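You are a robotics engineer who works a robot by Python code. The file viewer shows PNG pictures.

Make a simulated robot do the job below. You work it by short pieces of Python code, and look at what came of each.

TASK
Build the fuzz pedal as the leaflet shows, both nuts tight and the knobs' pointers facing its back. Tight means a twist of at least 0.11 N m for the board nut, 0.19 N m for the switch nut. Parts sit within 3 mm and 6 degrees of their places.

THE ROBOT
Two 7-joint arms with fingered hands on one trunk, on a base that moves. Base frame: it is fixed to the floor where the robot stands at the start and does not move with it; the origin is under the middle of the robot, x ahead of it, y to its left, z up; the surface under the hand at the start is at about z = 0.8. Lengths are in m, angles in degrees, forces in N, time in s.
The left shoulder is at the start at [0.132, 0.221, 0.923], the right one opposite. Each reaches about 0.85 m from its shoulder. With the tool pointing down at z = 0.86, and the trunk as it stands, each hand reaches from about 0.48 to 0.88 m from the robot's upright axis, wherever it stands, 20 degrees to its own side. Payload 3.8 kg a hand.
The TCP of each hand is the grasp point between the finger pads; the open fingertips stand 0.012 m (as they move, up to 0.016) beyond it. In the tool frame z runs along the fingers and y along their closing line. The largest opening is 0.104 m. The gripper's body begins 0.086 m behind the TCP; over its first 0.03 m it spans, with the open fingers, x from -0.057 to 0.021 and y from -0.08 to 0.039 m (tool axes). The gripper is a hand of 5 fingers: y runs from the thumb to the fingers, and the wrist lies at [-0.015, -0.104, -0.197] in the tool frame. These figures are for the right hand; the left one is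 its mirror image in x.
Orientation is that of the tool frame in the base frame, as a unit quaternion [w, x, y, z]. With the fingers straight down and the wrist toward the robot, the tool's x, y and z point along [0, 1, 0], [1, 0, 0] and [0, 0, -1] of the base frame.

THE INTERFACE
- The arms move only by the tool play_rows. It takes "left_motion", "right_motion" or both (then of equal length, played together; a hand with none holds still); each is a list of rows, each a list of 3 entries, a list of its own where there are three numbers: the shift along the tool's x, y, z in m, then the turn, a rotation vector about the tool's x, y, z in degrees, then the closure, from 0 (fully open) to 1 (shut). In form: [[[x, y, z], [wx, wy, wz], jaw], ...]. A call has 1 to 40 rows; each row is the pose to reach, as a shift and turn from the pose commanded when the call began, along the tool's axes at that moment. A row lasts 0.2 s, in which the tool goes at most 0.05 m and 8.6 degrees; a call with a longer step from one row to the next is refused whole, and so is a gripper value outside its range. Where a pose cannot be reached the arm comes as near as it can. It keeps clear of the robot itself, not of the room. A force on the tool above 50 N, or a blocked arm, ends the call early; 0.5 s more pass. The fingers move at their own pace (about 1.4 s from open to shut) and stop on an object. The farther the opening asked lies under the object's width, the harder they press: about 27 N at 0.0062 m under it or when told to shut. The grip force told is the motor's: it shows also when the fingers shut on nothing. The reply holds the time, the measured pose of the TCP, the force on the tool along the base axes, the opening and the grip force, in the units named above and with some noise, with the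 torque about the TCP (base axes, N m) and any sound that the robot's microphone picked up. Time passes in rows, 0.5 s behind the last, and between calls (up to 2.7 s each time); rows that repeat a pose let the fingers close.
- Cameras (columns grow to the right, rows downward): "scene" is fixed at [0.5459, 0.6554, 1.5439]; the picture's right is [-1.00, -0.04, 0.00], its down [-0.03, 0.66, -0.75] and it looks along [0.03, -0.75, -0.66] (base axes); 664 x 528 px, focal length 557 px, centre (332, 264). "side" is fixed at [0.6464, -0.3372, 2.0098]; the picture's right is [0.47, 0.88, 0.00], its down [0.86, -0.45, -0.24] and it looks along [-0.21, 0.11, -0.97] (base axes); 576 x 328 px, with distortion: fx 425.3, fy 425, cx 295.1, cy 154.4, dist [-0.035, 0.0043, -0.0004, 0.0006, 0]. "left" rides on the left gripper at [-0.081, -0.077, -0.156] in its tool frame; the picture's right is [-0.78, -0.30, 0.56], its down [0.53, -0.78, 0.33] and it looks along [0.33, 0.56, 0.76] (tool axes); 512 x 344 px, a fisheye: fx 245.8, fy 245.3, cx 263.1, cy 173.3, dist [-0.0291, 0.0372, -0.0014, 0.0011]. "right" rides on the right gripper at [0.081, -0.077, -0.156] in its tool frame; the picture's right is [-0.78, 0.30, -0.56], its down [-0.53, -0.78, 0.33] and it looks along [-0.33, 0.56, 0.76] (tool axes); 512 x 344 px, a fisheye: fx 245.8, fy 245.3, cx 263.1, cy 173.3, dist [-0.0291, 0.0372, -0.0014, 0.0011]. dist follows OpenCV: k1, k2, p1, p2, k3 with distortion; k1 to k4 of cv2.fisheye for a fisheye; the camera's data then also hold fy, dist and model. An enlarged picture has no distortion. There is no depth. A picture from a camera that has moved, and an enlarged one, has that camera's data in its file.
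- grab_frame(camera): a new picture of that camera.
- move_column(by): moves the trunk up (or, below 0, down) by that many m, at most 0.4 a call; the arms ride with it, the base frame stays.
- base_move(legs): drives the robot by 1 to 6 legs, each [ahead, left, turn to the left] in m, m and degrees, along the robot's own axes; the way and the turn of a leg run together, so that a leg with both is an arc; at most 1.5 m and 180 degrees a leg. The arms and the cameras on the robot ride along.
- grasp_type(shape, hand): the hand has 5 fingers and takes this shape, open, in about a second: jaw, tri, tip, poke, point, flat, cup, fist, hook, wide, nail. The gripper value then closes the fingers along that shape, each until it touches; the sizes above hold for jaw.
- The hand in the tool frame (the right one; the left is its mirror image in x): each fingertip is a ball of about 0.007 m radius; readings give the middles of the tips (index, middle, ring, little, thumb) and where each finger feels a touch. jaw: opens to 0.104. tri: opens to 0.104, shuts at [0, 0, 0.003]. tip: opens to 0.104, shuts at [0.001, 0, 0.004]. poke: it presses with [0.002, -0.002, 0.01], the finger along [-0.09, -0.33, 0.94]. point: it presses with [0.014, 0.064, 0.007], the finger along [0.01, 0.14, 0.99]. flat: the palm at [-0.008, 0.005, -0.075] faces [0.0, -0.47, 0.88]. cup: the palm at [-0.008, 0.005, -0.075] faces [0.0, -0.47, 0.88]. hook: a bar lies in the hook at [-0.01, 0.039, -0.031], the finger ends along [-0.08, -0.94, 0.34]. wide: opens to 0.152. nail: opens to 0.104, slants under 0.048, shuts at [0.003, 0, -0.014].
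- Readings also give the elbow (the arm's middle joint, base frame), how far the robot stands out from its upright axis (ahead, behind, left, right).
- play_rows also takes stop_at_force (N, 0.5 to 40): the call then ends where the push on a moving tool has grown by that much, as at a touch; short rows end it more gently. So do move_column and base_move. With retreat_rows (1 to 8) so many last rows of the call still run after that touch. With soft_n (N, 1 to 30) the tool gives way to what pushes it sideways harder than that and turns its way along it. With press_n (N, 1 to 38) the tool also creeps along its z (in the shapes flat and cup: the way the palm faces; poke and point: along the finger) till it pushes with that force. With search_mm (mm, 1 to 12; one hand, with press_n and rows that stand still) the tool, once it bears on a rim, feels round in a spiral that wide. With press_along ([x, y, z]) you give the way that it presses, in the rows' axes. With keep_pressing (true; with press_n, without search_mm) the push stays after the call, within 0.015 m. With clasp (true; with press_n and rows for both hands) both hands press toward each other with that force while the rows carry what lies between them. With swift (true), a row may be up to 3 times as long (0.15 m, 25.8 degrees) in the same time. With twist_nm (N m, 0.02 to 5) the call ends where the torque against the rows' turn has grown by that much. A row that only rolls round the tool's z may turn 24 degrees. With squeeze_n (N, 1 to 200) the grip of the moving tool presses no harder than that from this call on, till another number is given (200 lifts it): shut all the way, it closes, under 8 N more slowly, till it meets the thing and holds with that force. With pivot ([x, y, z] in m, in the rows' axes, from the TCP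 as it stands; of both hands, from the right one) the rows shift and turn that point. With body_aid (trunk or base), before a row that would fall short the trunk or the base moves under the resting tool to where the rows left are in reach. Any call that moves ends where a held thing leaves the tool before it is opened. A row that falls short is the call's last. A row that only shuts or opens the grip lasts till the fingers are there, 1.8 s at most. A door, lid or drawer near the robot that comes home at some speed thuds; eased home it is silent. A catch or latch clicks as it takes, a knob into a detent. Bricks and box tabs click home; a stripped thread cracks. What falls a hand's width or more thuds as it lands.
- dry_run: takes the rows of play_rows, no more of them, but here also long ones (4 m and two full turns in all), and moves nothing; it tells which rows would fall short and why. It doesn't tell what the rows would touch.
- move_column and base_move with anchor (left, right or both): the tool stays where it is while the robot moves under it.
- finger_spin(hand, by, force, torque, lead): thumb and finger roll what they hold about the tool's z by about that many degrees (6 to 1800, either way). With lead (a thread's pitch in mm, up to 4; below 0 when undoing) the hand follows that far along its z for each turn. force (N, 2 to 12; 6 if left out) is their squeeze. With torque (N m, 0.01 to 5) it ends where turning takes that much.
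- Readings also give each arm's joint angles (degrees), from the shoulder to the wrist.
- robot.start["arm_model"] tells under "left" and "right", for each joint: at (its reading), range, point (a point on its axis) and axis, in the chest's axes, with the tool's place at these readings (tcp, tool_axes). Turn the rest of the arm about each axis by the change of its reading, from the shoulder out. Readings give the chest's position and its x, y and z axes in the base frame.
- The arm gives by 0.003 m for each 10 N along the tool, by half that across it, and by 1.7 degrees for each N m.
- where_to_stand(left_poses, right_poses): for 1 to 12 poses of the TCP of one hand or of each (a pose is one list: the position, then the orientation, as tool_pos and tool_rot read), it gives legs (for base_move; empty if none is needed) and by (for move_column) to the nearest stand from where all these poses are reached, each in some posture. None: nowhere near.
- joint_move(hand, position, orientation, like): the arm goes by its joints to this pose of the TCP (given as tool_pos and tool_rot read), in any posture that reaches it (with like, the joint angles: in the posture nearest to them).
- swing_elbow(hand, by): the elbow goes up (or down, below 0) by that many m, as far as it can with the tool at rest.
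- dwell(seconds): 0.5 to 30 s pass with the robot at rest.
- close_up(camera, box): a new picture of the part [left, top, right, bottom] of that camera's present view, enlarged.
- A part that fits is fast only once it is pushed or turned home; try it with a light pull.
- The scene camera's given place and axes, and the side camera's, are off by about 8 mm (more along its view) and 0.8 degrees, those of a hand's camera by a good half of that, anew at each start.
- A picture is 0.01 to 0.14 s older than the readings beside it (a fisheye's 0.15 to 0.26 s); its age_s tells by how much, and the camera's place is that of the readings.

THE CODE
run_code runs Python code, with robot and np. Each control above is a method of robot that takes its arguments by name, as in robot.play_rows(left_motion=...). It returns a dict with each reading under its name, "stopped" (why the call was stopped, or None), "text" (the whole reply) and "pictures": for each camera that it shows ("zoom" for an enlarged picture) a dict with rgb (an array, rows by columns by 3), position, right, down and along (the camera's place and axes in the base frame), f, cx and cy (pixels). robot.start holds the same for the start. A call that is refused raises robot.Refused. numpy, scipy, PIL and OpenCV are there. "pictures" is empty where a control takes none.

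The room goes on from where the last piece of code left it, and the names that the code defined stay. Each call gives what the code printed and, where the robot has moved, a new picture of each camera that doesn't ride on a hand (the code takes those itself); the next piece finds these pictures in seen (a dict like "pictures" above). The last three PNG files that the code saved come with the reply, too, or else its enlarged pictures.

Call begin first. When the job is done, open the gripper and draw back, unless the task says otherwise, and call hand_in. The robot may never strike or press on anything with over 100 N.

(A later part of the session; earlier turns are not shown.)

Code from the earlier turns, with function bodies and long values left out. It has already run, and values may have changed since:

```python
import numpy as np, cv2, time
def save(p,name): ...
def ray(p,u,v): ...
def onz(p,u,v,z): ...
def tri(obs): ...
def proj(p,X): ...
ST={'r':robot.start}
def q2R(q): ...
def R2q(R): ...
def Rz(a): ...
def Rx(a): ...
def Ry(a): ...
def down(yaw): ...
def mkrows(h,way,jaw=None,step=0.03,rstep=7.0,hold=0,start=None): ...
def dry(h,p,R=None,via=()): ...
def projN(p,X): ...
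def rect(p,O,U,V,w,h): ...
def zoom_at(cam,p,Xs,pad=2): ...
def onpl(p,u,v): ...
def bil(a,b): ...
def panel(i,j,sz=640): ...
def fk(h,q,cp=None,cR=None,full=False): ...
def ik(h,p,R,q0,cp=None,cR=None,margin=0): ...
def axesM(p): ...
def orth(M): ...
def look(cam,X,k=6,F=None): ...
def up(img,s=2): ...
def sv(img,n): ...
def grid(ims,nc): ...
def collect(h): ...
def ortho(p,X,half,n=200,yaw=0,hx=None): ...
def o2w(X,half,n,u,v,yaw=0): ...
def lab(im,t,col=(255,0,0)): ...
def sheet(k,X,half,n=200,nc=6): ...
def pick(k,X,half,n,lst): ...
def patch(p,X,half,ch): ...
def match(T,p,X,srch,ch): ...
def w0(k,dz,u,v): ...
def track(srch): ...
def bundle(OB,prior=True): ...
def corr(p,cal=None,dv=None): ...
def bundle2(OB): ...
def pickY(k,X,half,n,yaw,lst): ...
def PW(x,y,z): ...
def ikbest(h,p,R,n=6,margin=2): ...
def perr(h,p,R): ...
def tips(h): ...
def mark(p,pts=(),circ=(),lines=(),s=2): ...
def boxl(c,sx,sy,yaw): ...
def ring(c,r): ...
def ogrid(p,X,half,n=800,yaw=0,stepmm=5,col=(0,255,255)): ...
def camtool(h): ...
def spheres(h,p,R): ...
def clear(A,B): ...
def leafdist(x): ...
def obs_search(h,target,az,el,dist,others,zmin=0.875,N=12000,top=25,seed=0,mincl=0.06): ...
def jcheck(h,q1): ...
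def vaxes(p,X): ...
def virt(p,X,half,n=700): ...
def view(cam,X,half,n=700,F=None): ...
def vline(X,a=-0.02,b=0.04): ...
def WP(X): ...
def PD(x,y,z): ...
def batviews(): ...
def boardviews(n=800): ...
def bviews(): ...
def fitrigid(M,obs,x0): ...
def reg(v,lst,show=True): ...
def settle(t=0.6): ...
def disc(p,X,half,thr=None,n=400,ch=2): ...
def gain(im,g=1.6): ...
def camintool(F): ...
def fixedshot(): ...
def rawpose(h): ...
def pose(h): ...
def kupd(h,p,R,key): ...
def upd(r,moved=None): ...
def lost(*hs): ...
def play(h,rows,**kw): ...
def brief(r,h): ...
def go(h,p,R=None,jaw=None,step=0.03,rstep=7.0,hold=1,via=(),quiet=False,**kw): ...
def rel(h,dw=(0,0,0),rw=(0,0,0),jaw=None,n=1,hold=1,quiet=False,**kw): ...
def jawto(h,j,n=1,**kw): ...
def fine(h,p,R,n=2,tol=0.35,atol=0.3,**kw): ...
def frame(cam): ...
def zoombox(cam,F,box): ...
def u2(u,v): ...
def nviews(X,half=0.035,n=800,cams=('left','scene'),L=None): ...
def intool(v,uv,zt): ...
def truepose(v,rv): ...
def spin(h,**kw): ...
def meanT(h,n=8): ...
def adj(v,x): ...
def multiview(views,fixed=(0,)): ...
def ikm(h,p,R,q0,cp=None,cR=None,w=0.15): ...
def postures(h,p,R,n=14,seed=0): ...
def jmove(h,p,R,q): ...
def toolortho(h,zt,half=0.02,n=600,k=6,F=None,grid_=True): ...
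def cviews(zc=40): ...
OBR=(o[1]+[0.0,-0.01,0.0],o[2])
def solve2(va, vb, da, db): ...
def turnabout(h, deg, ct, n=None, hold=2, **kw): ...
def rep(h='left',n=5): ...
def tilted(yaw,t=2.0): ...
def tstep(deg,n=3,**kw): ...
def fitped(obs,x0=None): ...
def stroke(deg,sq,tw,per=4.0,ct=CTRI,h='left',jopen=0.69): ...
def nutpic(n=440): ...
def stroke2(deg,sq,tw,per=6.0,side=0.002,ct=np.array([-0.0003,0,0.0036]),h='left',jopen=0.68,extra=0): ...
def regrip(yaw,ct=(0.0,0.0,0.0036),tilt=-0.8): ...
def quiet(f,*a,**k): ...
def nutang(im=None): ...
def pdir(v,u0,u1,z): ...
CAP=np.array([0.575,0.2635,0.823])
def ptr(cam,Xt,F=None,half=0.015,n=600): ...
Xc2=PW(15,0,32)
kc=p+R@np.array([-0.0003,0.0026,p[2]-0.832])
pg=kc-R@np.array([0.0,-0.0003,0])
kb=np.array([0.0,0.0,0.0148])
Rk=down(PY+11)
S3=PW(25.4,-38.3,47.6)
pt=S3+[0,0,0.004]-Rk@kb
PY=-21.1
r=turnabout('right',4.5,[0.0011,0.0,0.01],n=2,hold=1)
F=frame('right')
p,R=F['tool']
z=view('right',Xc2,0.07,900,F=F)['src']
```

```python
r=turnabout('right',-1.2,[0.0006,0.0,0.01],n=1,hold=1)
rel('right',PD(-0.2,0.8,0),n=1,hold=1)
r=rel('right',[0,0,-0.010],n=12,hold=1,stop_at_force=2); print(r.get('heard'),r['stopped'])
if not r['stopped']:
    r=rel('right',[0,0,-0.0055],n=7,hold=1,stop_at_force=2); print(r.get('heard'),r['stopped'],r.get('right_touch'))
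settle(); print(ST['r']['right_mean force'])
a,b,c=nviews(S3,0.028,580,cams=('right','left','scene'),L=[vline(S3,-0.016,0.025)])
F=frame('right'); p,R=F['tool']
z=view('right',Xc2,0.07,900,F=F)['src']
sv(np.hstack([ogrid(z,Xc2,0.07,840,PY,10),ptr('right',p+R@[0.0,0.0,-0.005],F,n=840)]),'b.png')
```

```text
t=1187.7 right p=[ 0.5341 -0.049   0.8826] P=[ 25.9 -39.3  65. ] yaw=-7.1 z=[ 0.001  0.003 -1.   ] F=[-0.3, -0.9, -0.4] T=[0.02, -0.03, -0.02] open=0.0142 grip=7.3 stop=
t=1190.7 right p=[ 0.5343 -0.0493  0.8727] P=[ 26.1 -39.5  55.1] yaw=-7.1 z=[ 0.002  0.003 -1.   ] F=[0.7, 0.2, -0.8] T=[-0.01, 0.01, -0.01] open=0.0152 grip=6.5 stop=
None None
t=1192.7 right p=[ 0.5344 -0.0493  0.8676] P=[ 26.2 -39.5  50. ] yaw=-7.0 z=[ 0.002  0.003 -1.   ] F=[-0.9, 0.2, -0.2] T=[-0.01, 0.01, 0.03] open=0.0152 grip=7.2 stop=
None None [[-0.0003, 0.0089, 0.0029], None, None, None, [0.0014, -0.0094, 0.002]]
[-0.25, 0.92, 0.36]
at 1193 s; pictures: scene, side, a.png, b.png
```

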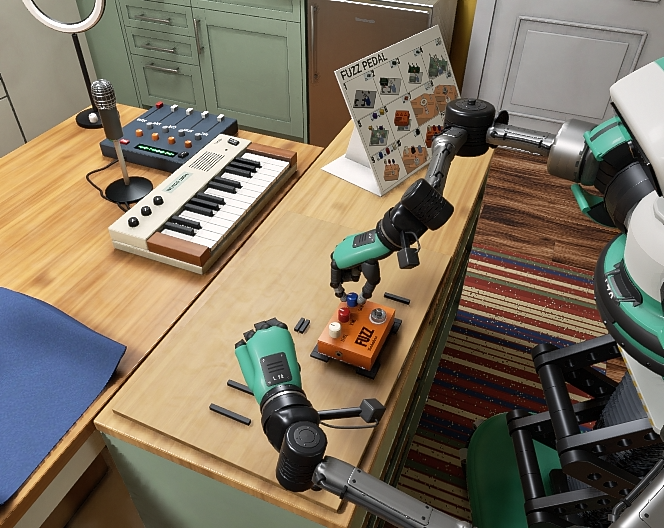

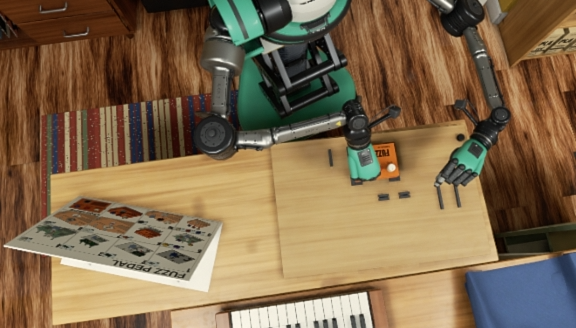

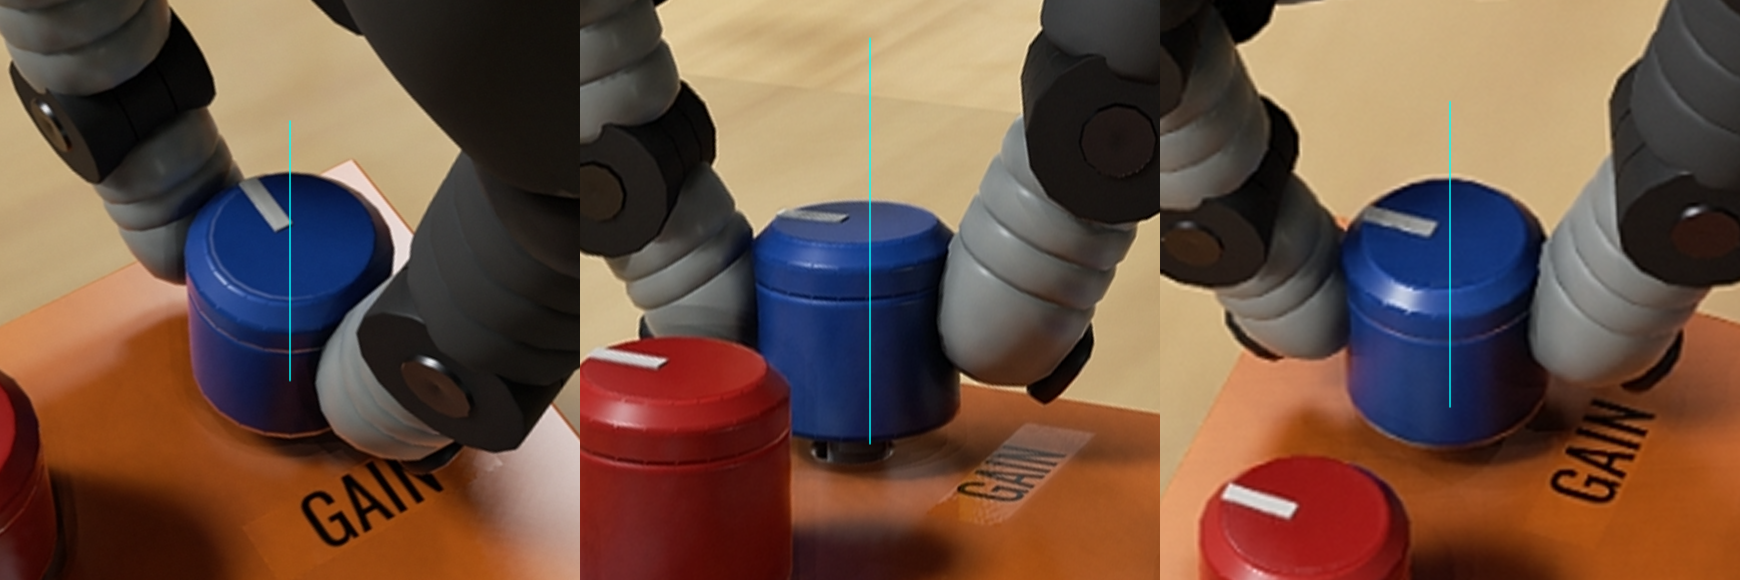

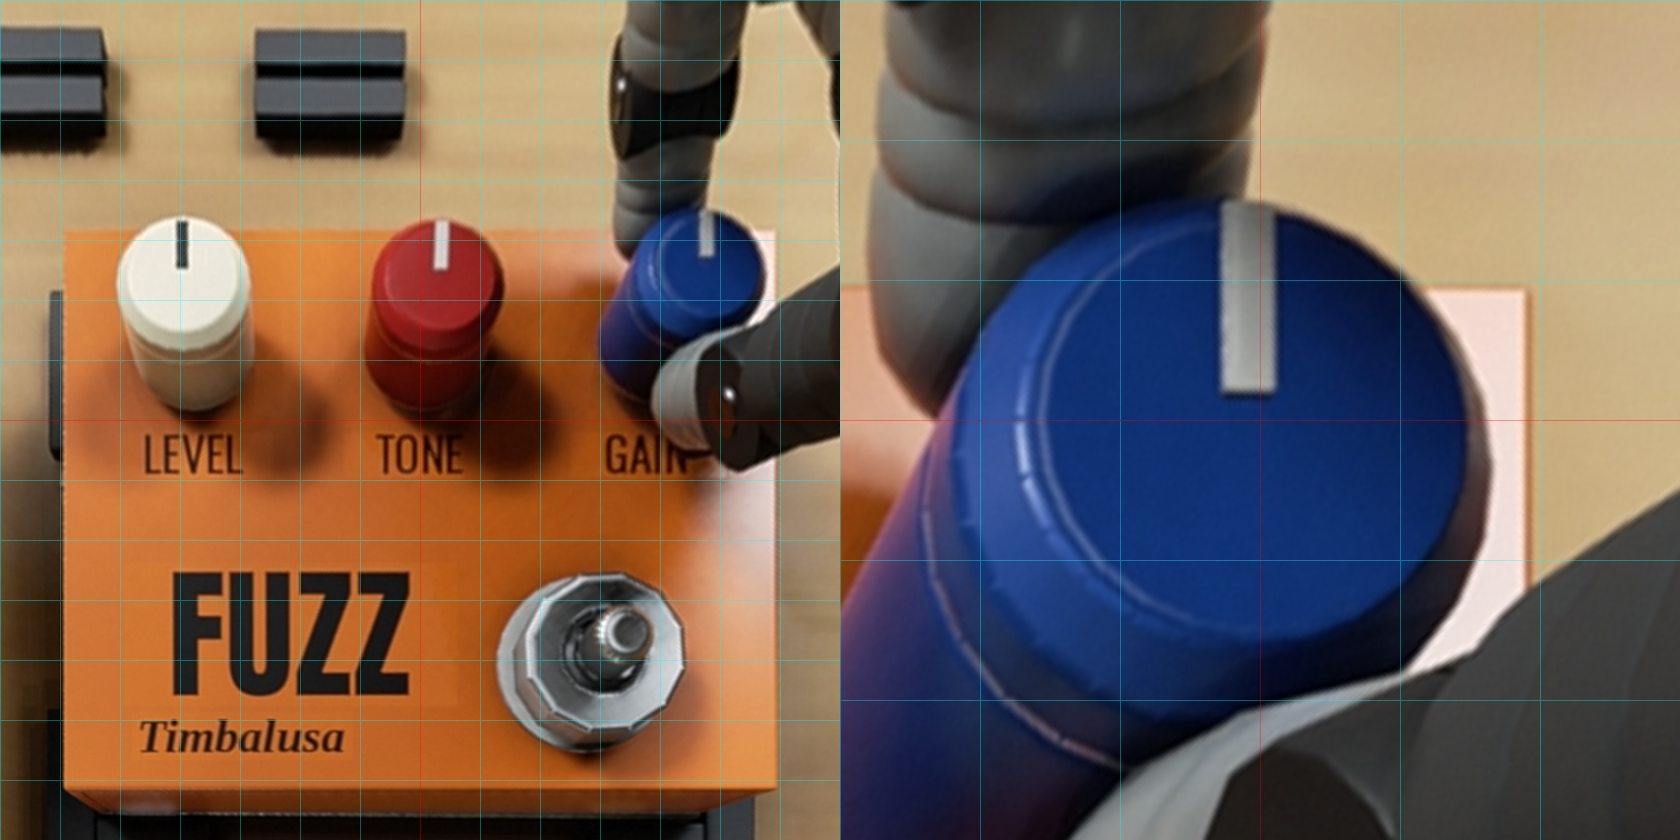

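```python
r=rel('right',[0,0.0002,-0.0042],n=7,hold=1,stop_at_force=2.5); print(r.get('heard'),r['stopped'])
r=rel('right',[0,0,0],n=1,hold=3,press_n=4.5); print(r.get('heard'))
b0=view('left',S3,0.028,580)
for i in range(8):
    r=rel('right',[0,0,0.0008],n=1,hold=2)
    if r['right_ft_force'][2]<-0.6: break
b1=view('left',S3,0.028,580)
r=rel('right',[0,0,-0.0007],n=1,hold=1)
r=jawto('right',0.7)
rel('right',[0,0,0.05],n=5,hold=1)
settle()
sv(np.hstack([b0['rgb'],b1['rgb'],ptr('right',PW(25.7,-38.3,52.5),n=580)]),'a.png')
```

```text
extra: {'heard': 'snap'}
t=1195.4 right p=[ 0.5344 -0.0492  0.8653] P=[ 26.2 -39.4  47.7] yaw=-7.0 z=[ 0.004  0.004 -1.   ] F=[1.4, 1.2, 0.9] T=[-0.01, -0.06, -0.02] open=0.0153 grip=6.7 stop=stopped in row 8 (right hand): the force on the tool changed by as muc
snap stopped in row 8 (right hand): the force on the tool changed by as much as was asked; the commanded pose now lies on the row's line, as far along as the tool got
t=1196.3 right p=[ 0.5345 -0.049   0.8647] P=[ 26.3 -39.2  47.2] yaw=-7.1 z=[ 0.004  0.004 -1.   ] F=[0.43, 0.75, 2.78] T=[0.04, -0.03, 0.0] open=0.0154 grip=6.7 stop=
None
t=1197.0 right p=[ 0.5345 -0.049   0.8655] P=[ 26.3 -39.2  48. ] yaw=-7.1 z=[ 0.004  0.004 -1.   ] F=[0.37, 0.09, 3.52] T=[-0.02, -0.03, 0.01] open=0.0153 grip=7.4 stop=
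t=1197.7 right p=[ 0.5344 -0.049   0.8657] P=[ 26.2 -39.1  48.1] yaw=-7.1 z=[ 0.004  0.003 -1.   ] F=[0.61, 0.35, 1.46] T=[0.01, -0.02, 0.03] open=0.0153 grip=7.5 stop=
t=1198.4 right p=[ 0.5344 -0.049   0.8665] P=[ 26.2 -39.1  48.9] yaw=-7.1 z=[ 0.004  0.003 -1.   ] F=[0.7, 1.38, 1.22] T=[-0.01, -0.03, 0.0] open=0.0153 grip=6.8 stop=
t=1199.1 right p=[ 0.5344 -0.0492  0.8666] P=[ 26.2 -39.4  49. ] yaw=-7.1 z=[ 0.003  0.003 -1.   ] F=[0.45, 1.91, -0.98] T=[0.02, 0.01, 0.03] open=0.0153 grip=7.3 stop=
t=1199.6 right p=[ 0.5344 -0.0492  0.8659] P=[ 26.2 -39.4  48.3] yaw=-7.1 z=[ 0.003  0.003 -1.   ] F=[0.4, 1.0, -0.1] T=[0.02, -0.01, 0.01] open=0.0153 grip=6.5 stop=
t=1202.8 right p=[ 0.5344 -0.0498  0.9158] P=[ 26.5 -40.   98.3] yaw=-7.0 z=[ 0.003  0.003 -1.   ] F=[-0.2, -0.4, 0.3] T=[0.01, 0.01, 0.04] open=0.0293 grip=0.1 stop=
at 1203 s; pictures: scene, side, a.png
```

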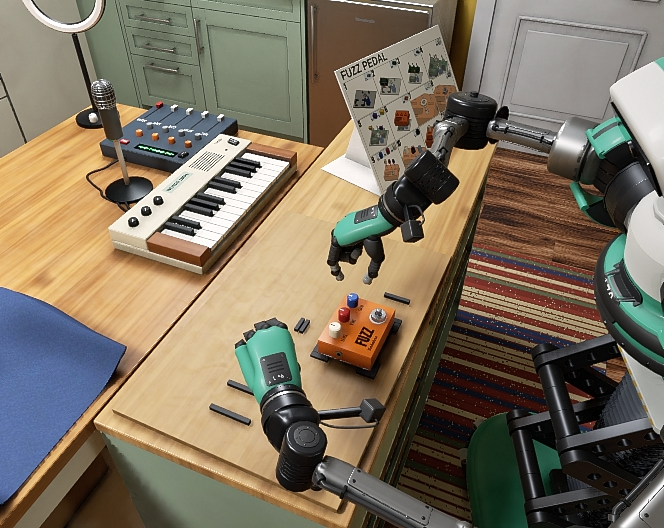

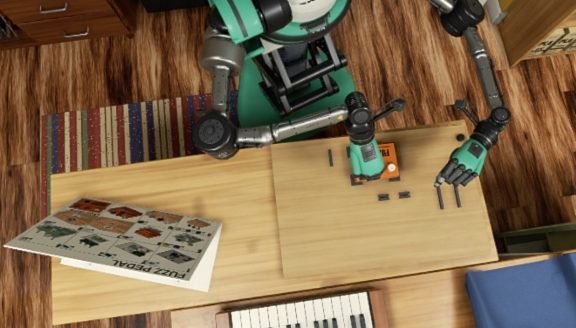

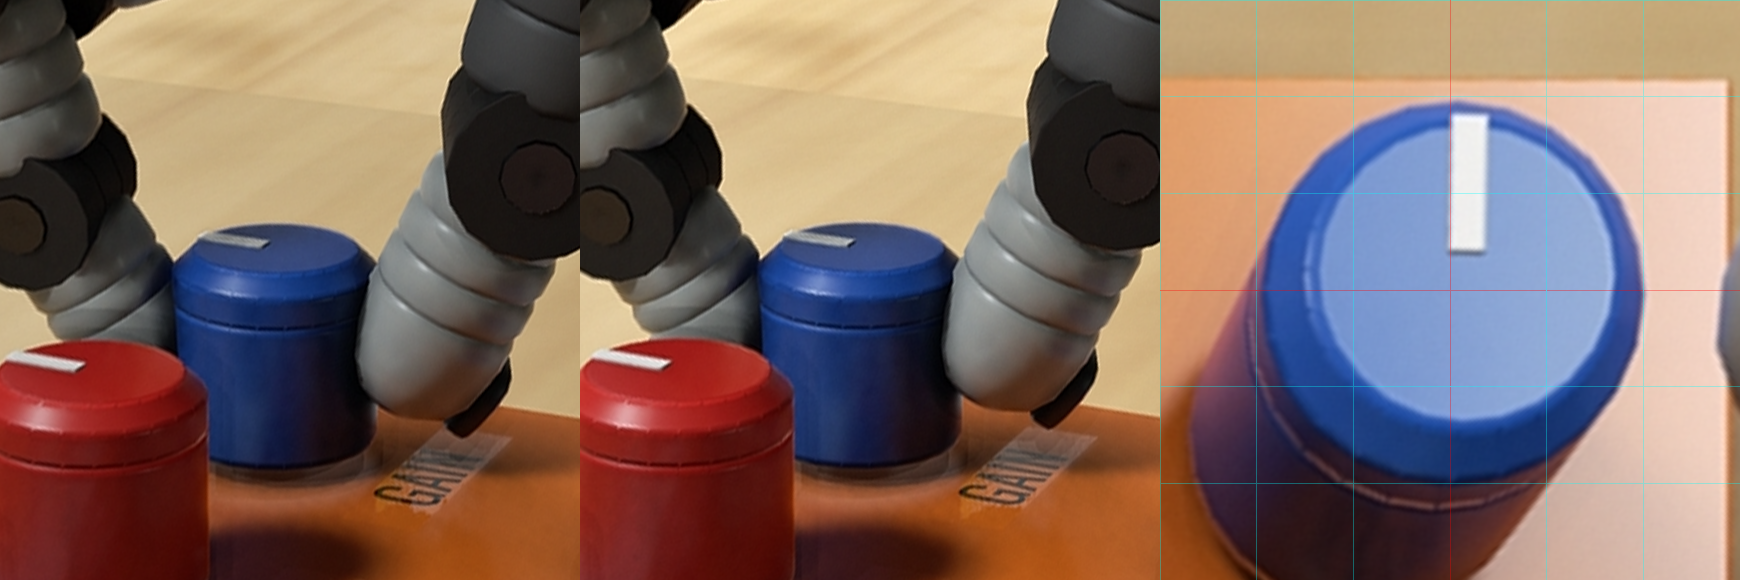

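```python
go('right',OBR[0],OBR[1],jaw=0.8,via=[(pose('right')[0]+[0.05,-0.03,0.03],None)],step=0.025,hold=1)
print(ST['r']['right_elbow'])
via=[(pose('left')[0]+[0,0.03,0.04],None),(CAP+[0,0,0.11],down(0))]
print(dry('left',CAP+[0,0,0.04],down(0),via=via))
go('left',CAP+[0,0,0.04],down(0),via=via,jaw=0.66,step=0.02,hold=2)
print(ST['r']['left_elbow'],ST['r']['left_joint angles'])
settle()
a,b,c=nviews(CAP,0.025,580,cams=('left','right','scene'),L=[vline(CAP,-0.011,0.01)])
p,R=pose('left')
sv(toolortho('left',p[2]-0.825,0.025,700),'b.png')
```

```text
t=1208.1 right p=[ 0.6416 -0.0674  0.9006] P=[132.8 -17.8  83. ] yaw=72.0 z=[-0.054  0.703 -0.71 ] F=[0.1, -0.2, 0.4] T=[0.01, 0.0, -0.01] open=0.0224 grip=0.1 stop=
[0.3241, -0.3434, 0.9358]
every row is in reach
left fingertips at the last pose, as now bent (base frame): [[0.592, 0.263, 0.861], [0.571, 0.271, 0.912], [0.568, 0.288, 0.92], [0.567, 0.299, 0.927], [0.556, 0.263, 0.862]]
t=1212.4 left p=[0.5763 0.2621 0.8639] P=[-46.7 266.1  46.3] yaw=0.1 z=[ 0.002 -0.002 -1.   ] F=[0.14, -0.28, -0.1] T=[0.02, 0.04, 0.02] open=0.0354 grip=0.1 stop=
[0.2284, 0.4749, 1.0345] [96.7, 66.6, -78.9, 111.8, 60.8, -69.6, 49.2]
at 1213 s; pictures: scene, side, a.png, b.png
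```

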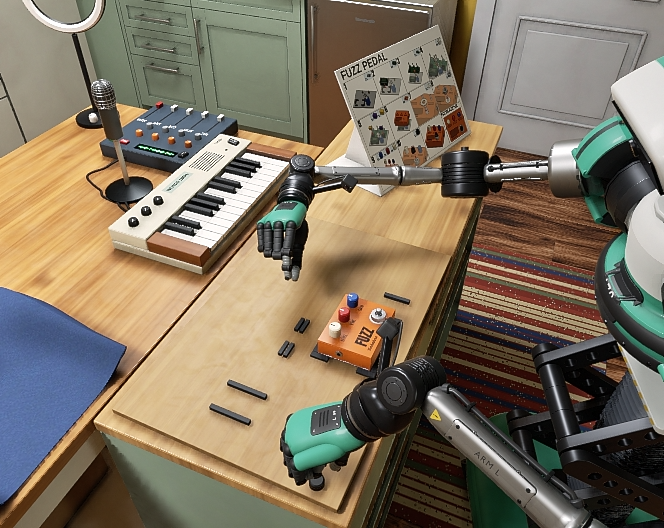

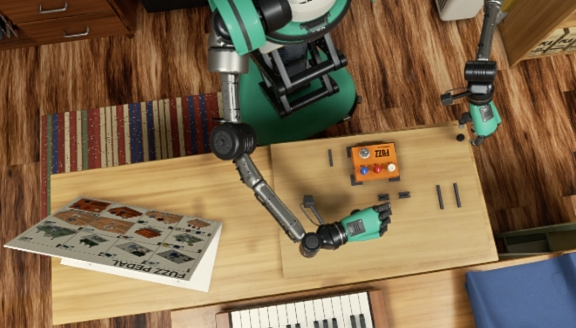

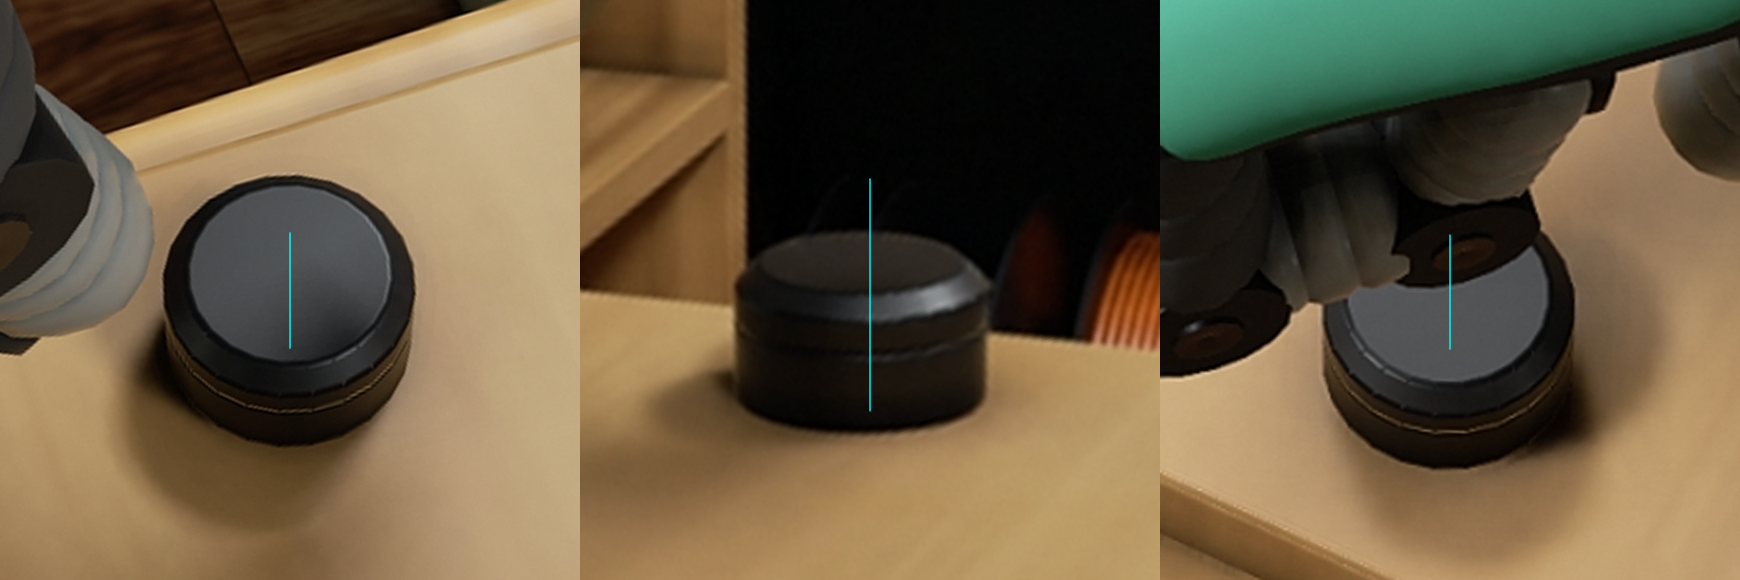

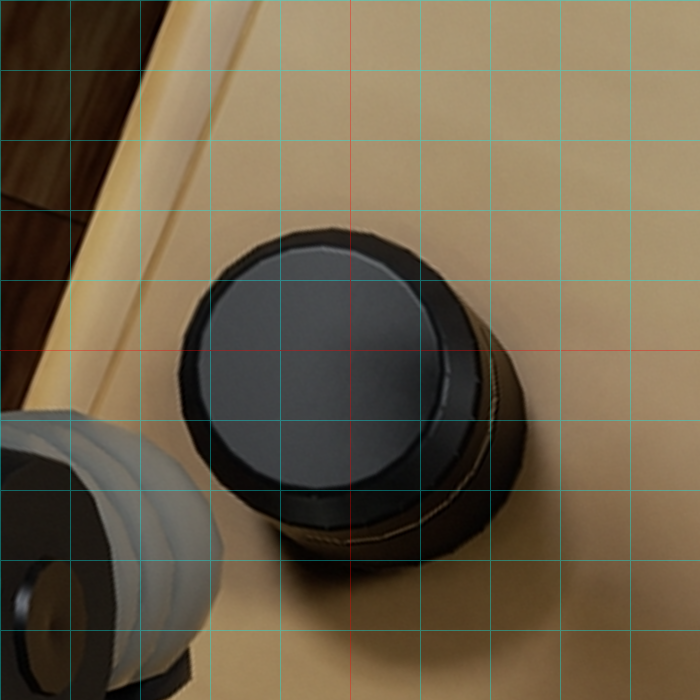

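```python
x,e=tri([(a,290,273),(b,282,262)]); print(x,e)
p,R=pose('left')
zt=p[2]-0.8243
cc=onz(a,290,273,0.8243); print(cc)
Rc_=tilted(-8,-1.5)
pg=cc-Rc_@np.array([0.0,-0.0007,0.0036]); pg[2]=0.829
go('left',pg+[0,0,0.012],Rc_,jaw=0.67,step=0.008,hold=1)
go('left',pg,Rc_,step=0.004,hold=1,stop_at_force=2.5)
r=rel('left',[0,0,-0.006],n=10,hold=1,stop_at_force=1.5); print(r.get('left_touch'))
r=rel('left',[0,0,0],n=1,hold=3,press_n=2.5); print(r.get('left_touch'))
p,R=pose('left'); t0=toolortho('left',p[2]-0.8243,0.025,700)
a,b=nviews(cc,0.03,700,cams=('left','right'))
sv(t0,'b.png')
```

```text
[0.5747 0.2635 0.8256] [0.0004, 0.0004]
[0.5756 0.2642 0.8243]
t=1214.1 left p=[0.5755 0.2646 0.8409] P=[-48.4 268.2  23.3] yaw=-8.0 z=[ 0.025 -0.001 -1.   ] F=[0.5, -0.6, 0.2] T=[0.02, 0.0, -0.05] open=0.0355 grip=0.0 stop=
t=1215.4 left p=[0.5765 0.2644 0.8291] P=[-47.4 268.3  11.5] yaw=-8.0 z=[ 0.025 -0.001 -1.   ] F=[-0.2, -0.3, 0.1] T=[-0.01, -0.03, -0.01] open=0.0355 grip=0.1 stop=
t=1217.7 left p=[0.5752 0.2641 0.8253] P=[-48.5 267.6   7.7] yaw=-8.0 z=[ 0.024  0.002 -1.   ] F=[0.4, -0.4, 0.5] T=[0.0, 0.0, -0.04] open=0.0352 grip=0.0 stop=stopped in row 9 (left hand): the force on the tool changed by as much
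None
t=1218.7 left p=[0.575  0.2646 0.8259] P=[-48.8 268.    8.3] yaw=-8.0 z=[ 0.024  0.003 -1.   ] F=[-0.04, 0.24, 1.54] T=[0.01, 0.06, -0.02] open=0.0356 grip=0.1 stop=
[None, None, None, None, [-0.0038, -0.0281, 0.0119]]
at 1219 s; pictures: scene, side, a.png, b.png
```

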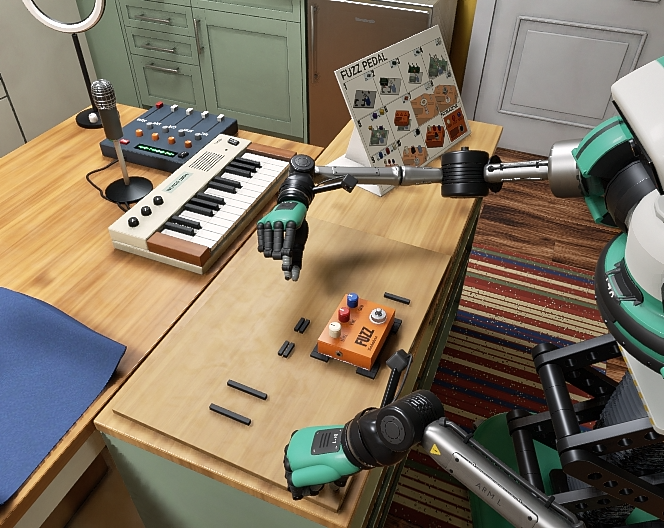

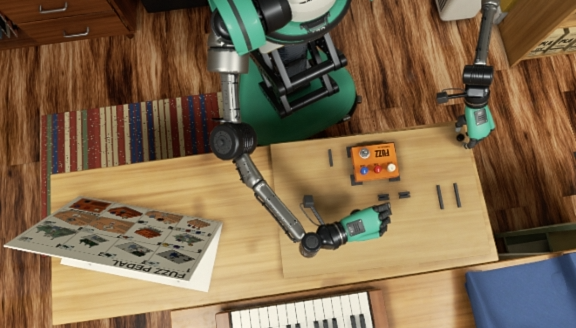

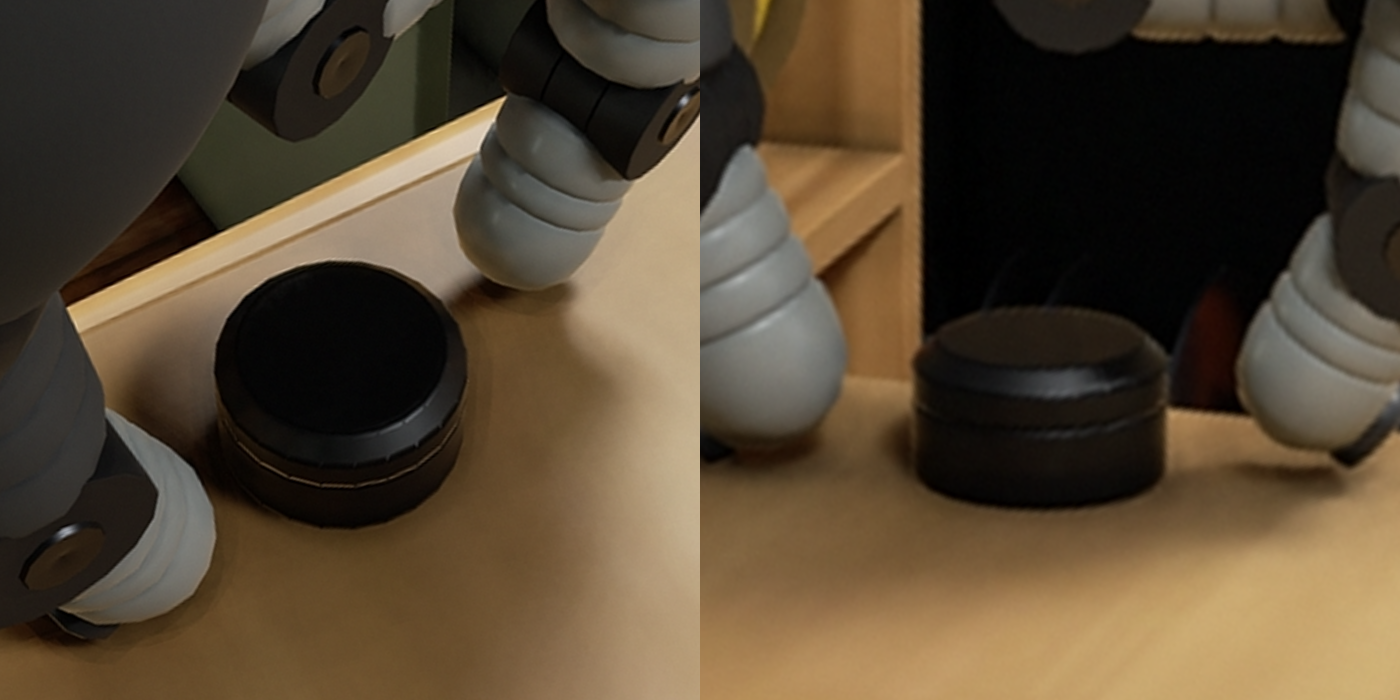

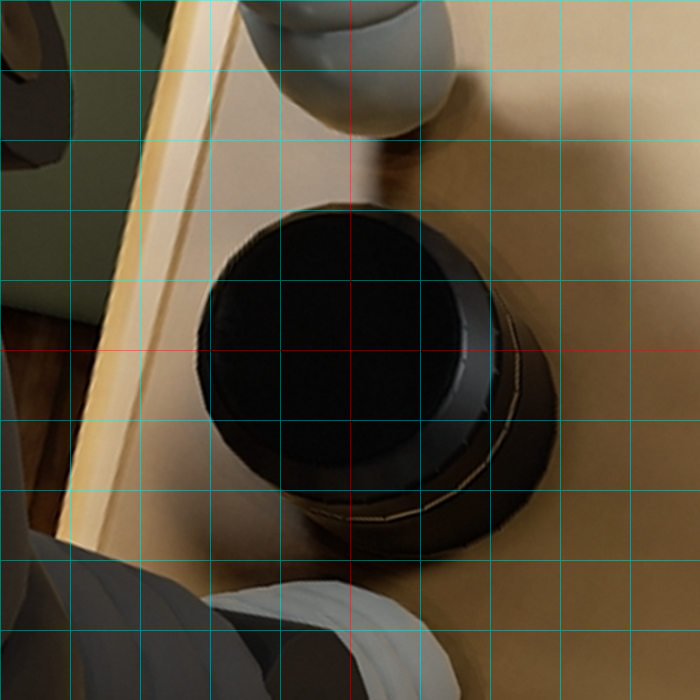

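```python
r=jawto('left',1.0,n=2,squeeze_n=5,press_n=2.5); brief(r,'left'); print(r.get('left_touch'),r['left_fingertips'])
r=rel('left',[0,0,0.010],n=3,hold=3); print(r.get('left_touch'))
settle()
p,R=pose('left')
a,b=nviews(p+[0,0,-0.005],0.03,700,cams=('left','right'),L=[vline(p,-0.02,0.01)])
sv(toolortho('left',0.0003,0.025,700),'b.png')
```

```text
t=1220.6 left p=[0.5751 0.2649 0.8261] P=[-48.9 268.3   8.5] yaw=-8.0 z=[ 0.024  0.003 -1.   ] F=[-0.12, 0.03, 1.15] T=[-0.03, 0.03, 0.03] open=0.0172 grip=3.0 stop=
[[-0.001, 0.0099, 0.0037], None, None, None, [-0.0021, -0.0141, 0.006]] [[-0.001, 0.0153, 0.0038], [0.0078, -0.0031, -0.0532], [0.0252, -0.0067, -0.0611], [0.0359, -0.0068, -0.0669], [-0.0001, -0.0166, 0.0029]]
t=1221.8 left p=[0.5755 0.2649 0.8349] P=[-48.5 268.4  17.3] yaw=-8.0 z=[ 0.024  0.003 -1.   ] F=[0.31, 0.1, 0.43] T=[0.02, 0.0, -0.01] open=0.0173 grip=3.5 stop=
[[-0.0012, 0.0094, 0.004], None, None, None, [-0.001, -0.0117, 0.0042]]
at 1222 s; pictures: scene, side, a.png, b.png
```

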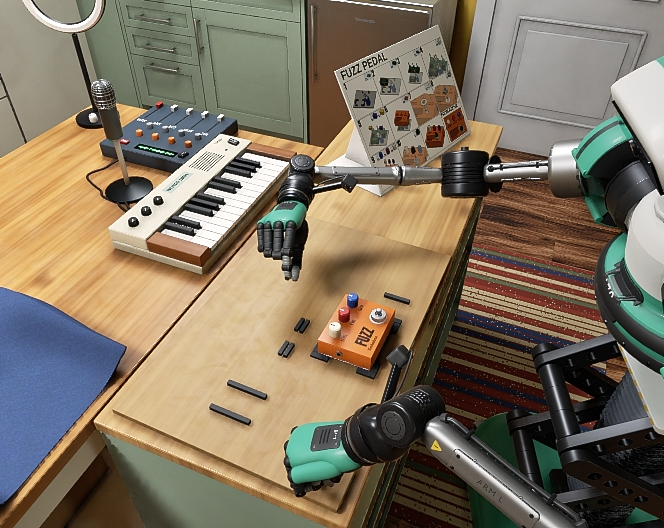

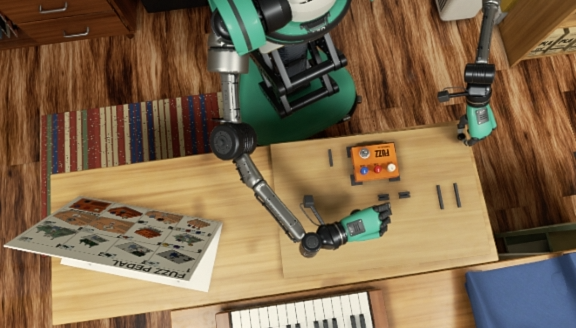

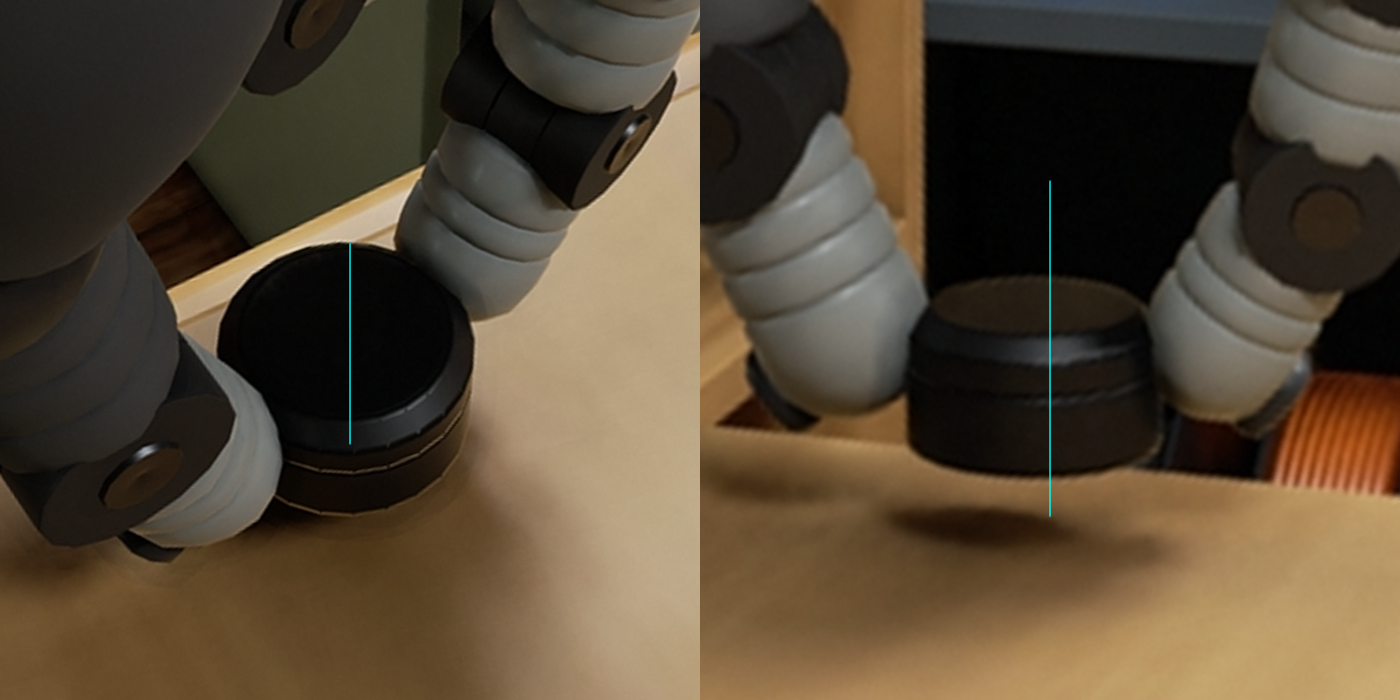

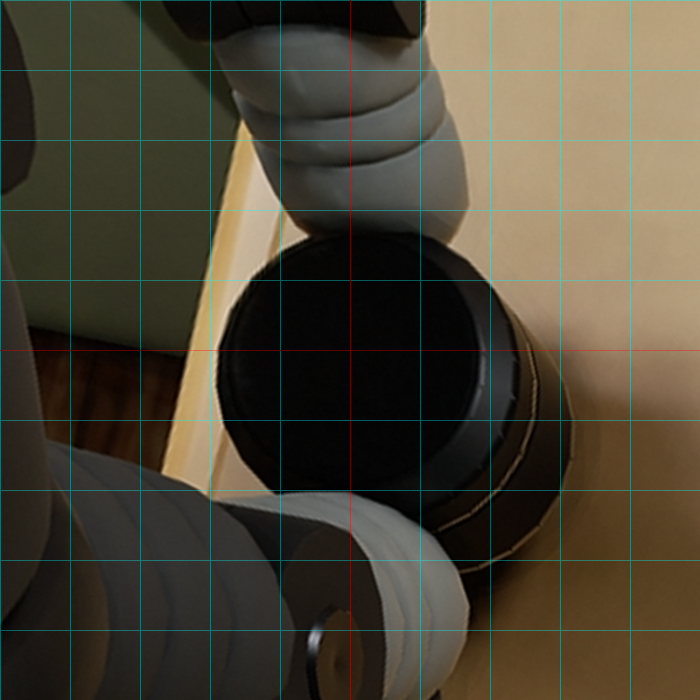

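```python
p,R=pose('left'); cb=np.array([-0.0004,-0.0012,0.0125])
SWp=PW(-25.8,-28.0,52.9)
pt=SWp+[0,0,0.004]-Rc_@cb
q=PW(-26,115,0); q[2]=0.838
r=go('left',q,Rc_,step=0.025,hold=1); print(r.get('left_touch'))
assert 0.0155<r['left_opening']<0.021
r=go('left',pt,Rc_,via=[([q[0],q[1],0.897],Rc_),([pt[0],pt[1],0.897],Rc_)],step=0.015,hold=2); print(r.get('left_touch'))
settle()
a,b=nviews(SWp,0.03,800,cams=('left','right'),L=[vline(SWp,-0.02,0.02)])
```

```text
t=1224.4 left p=[0.5401 0.1143 0.8389] P=[-27.3 115.2  21.3] yaw=-8.2 z=[ 0.026 -0.005 -1.   ] F=[-0.5, -0.4, 0.1] T=[0.0, 0.01, 0.0] open=0.0166 grip=3.4 stop=
[[-0.0013, 0.0105, 0.0039], None, None, None, [-0.0017, -0.0117, 0.0036]]
t=1228.1 left p=[ 0.4904 -0.0188  0.8859] P=[-25.7 -26.8  68.3] yaw=-7.9 z=[ 0.024 -0.006 -1.   ] F=[0.06, -0.07, -0.08] T=[-0.05, -0.01, -0.01] open=0.0166 grip=2.7 stop=
[[-0.0009, 0.0102, 0.0039], None, None, None, [-0.0005, -0.0121, 0.0038]]
at 1229 s; pictures: scene, side, a.png
```

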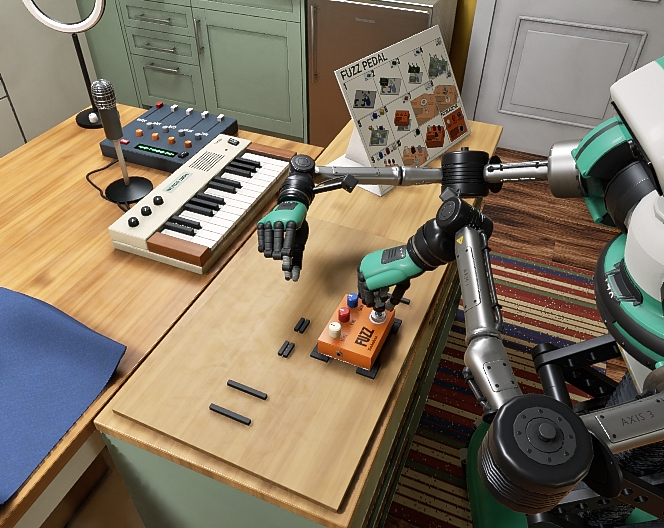

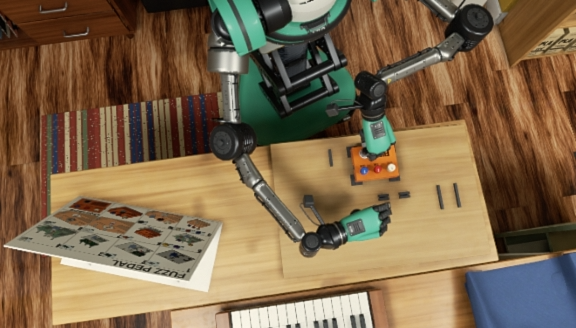

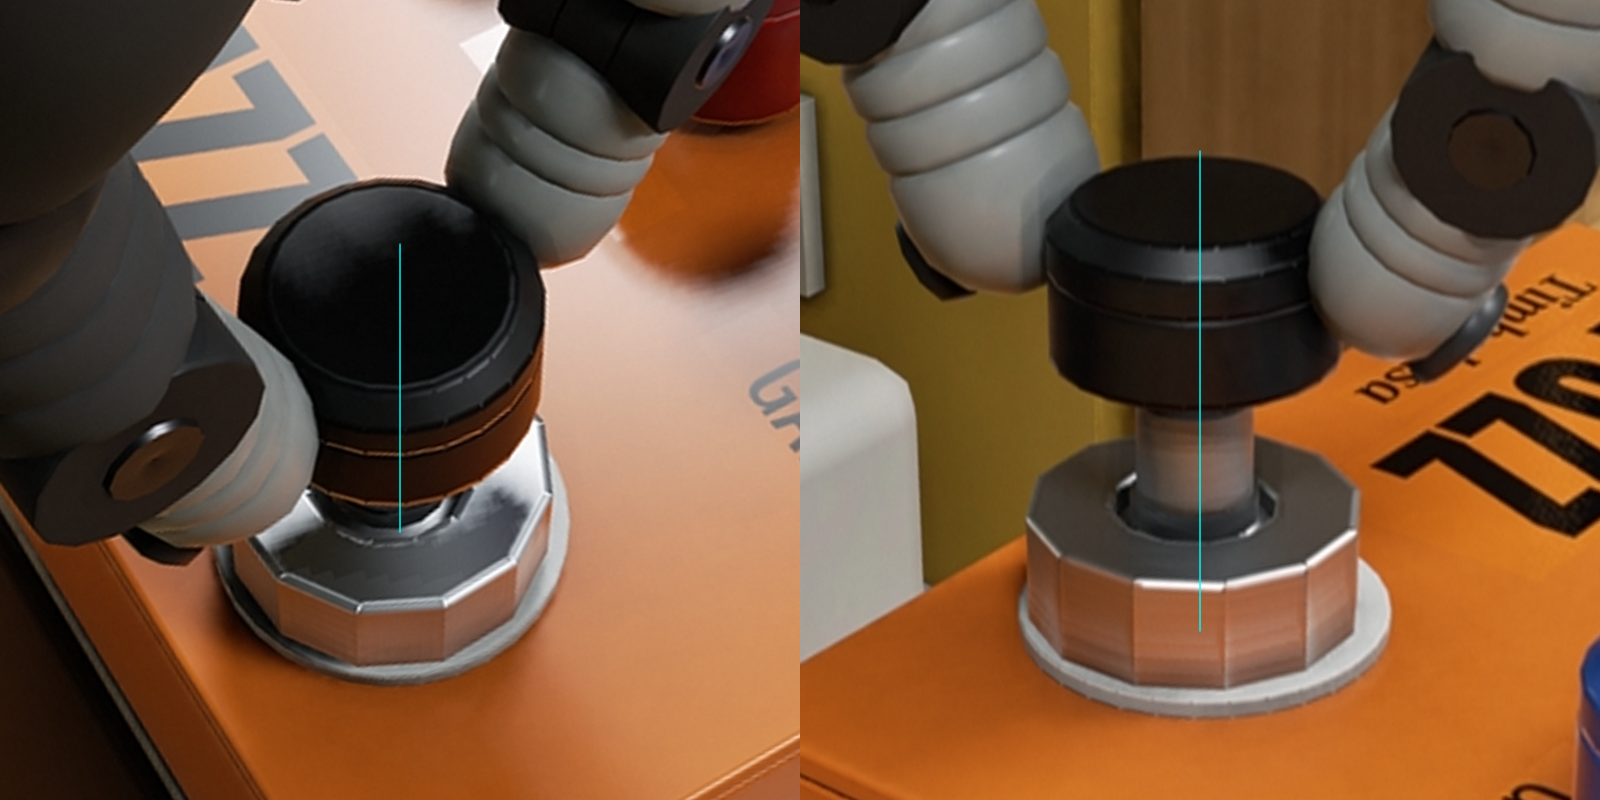

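```python
r=rel('left',[0,0,-0.006],n=8,hold=1,stop_at_force=2); print(r.get('heard'),r['stopped'])
if not r['stopped']:
    r=rel('left',[0,0,-0.006],n=10,hold=1,stop_at_force=2); print(r.get('heard'),r['stopped'],r.get('left_touch'))
settle(); print(ST['r']['left_mean force'],ST['r'].get('heard'))
a,b=nviews(SWp,0.03,800,cams=('left','right'),L=[vline(SWp,-0.02,0.02)])
```

```text
t=1231.1 left p=[ 0.4909 -0.0197  0.8829] P=[-25.  -27.5  65.3] yaw=-7.9 z=[ 0.022 -0.005 -1.   ] F=[0.3, -1.0, -0.1] T=[0.02, 0.0, 0.0] open=0.017 grip=3.2 stop=stopped in row 9 (left hand): the force on the tool changed by as much
None stopped in row 9 (left hand): the force on the tool changed by as much as was asked; the commanded pose now lies on the row's line, as far along as the tool got
[-0.13, 0.12, -0.09] None
at 1232 s; pictures: scene, side, a.png
```

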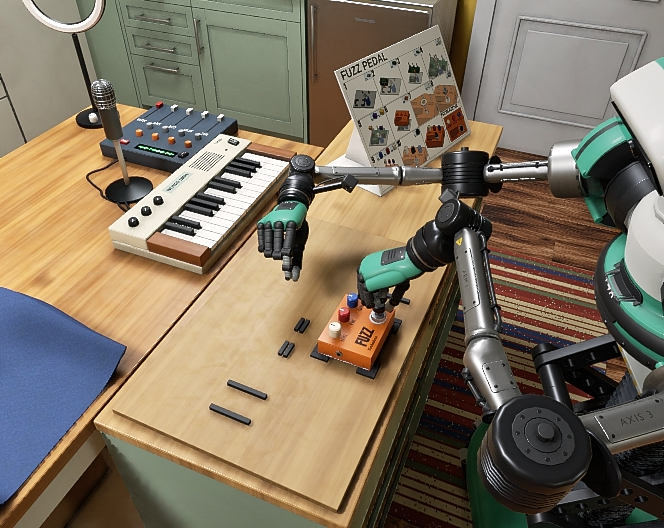

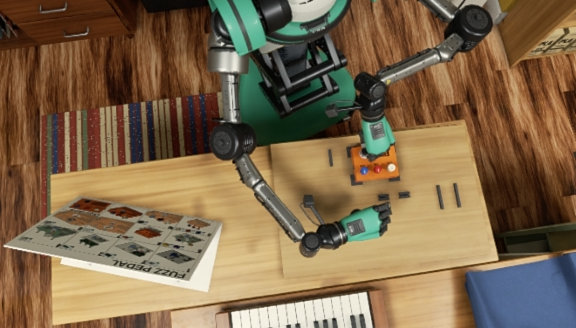

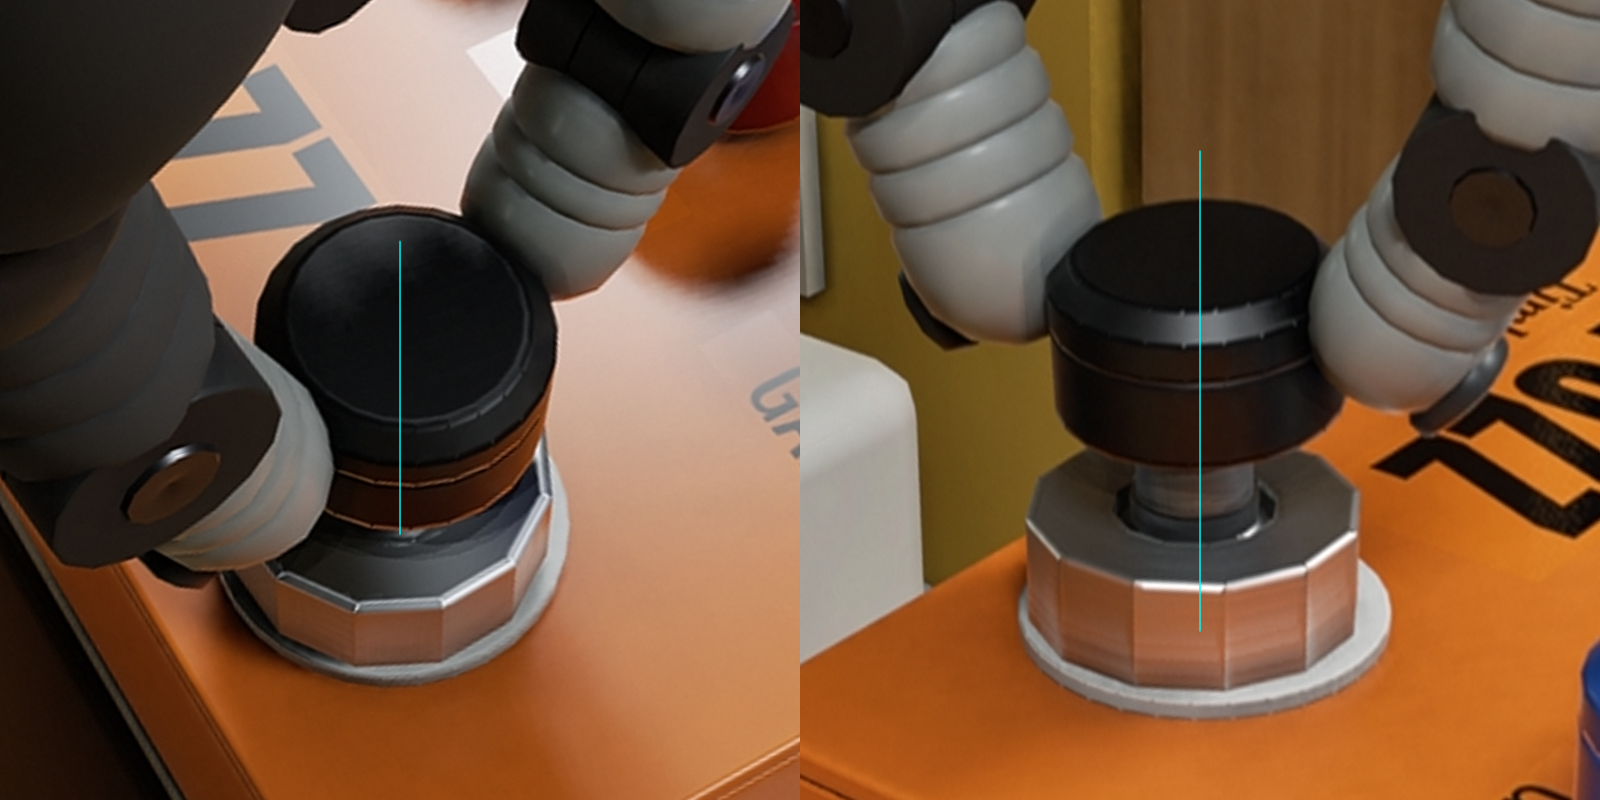

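```python
d=solve2(a,b,-0.9,-0.15); print(d*1000)
rel('left',d,n=1,hold=2)
r=rel('left',[0,0,-0.003],n=5,hold=2); print(r.get('heard'),r['stopped'],r.get('left_touch'))
settle(); print(ST['r']['left_mean force'],ST['r'].get('heard'))
a,b=nviews(SWp,0.03,800,cams=('left','right'),L=[vline(SWp,-0.02,0.02)])
```

```text
[-0.4086  0.8244  0.    ]
t=1232.6 left p=[ 0.4905 -0.0195  0.8821] P=[-25.4 -27.5  64.5] yaw=-7.9 z=[ 0.022 -0.006 -1.   ] F=[0.14, -0.1, 0.01] T=[0.01, -0.01, -0.02] open=0.0171 grip=2.9 stop=
t=1234.1 left p=[ 0.4902 -0.019   0.8794] P=[-25.9 -27.2  61.9] yaw=-7.9 z=[ 0.022 -0.007 -1.   ] F=[-0.14, -0.08, -0.3] T=[0.03, 0.0, -0.03] open=0.0157 grip=3.3 stop=
None None [[-0.0009, 0.0097, 0.004], None, None, None, [-0.0008, -0.0124, 0.0038]]
[-0.11, 0.24, 0.0] None
at 1235 s; pictures: scene, side, a.png
```

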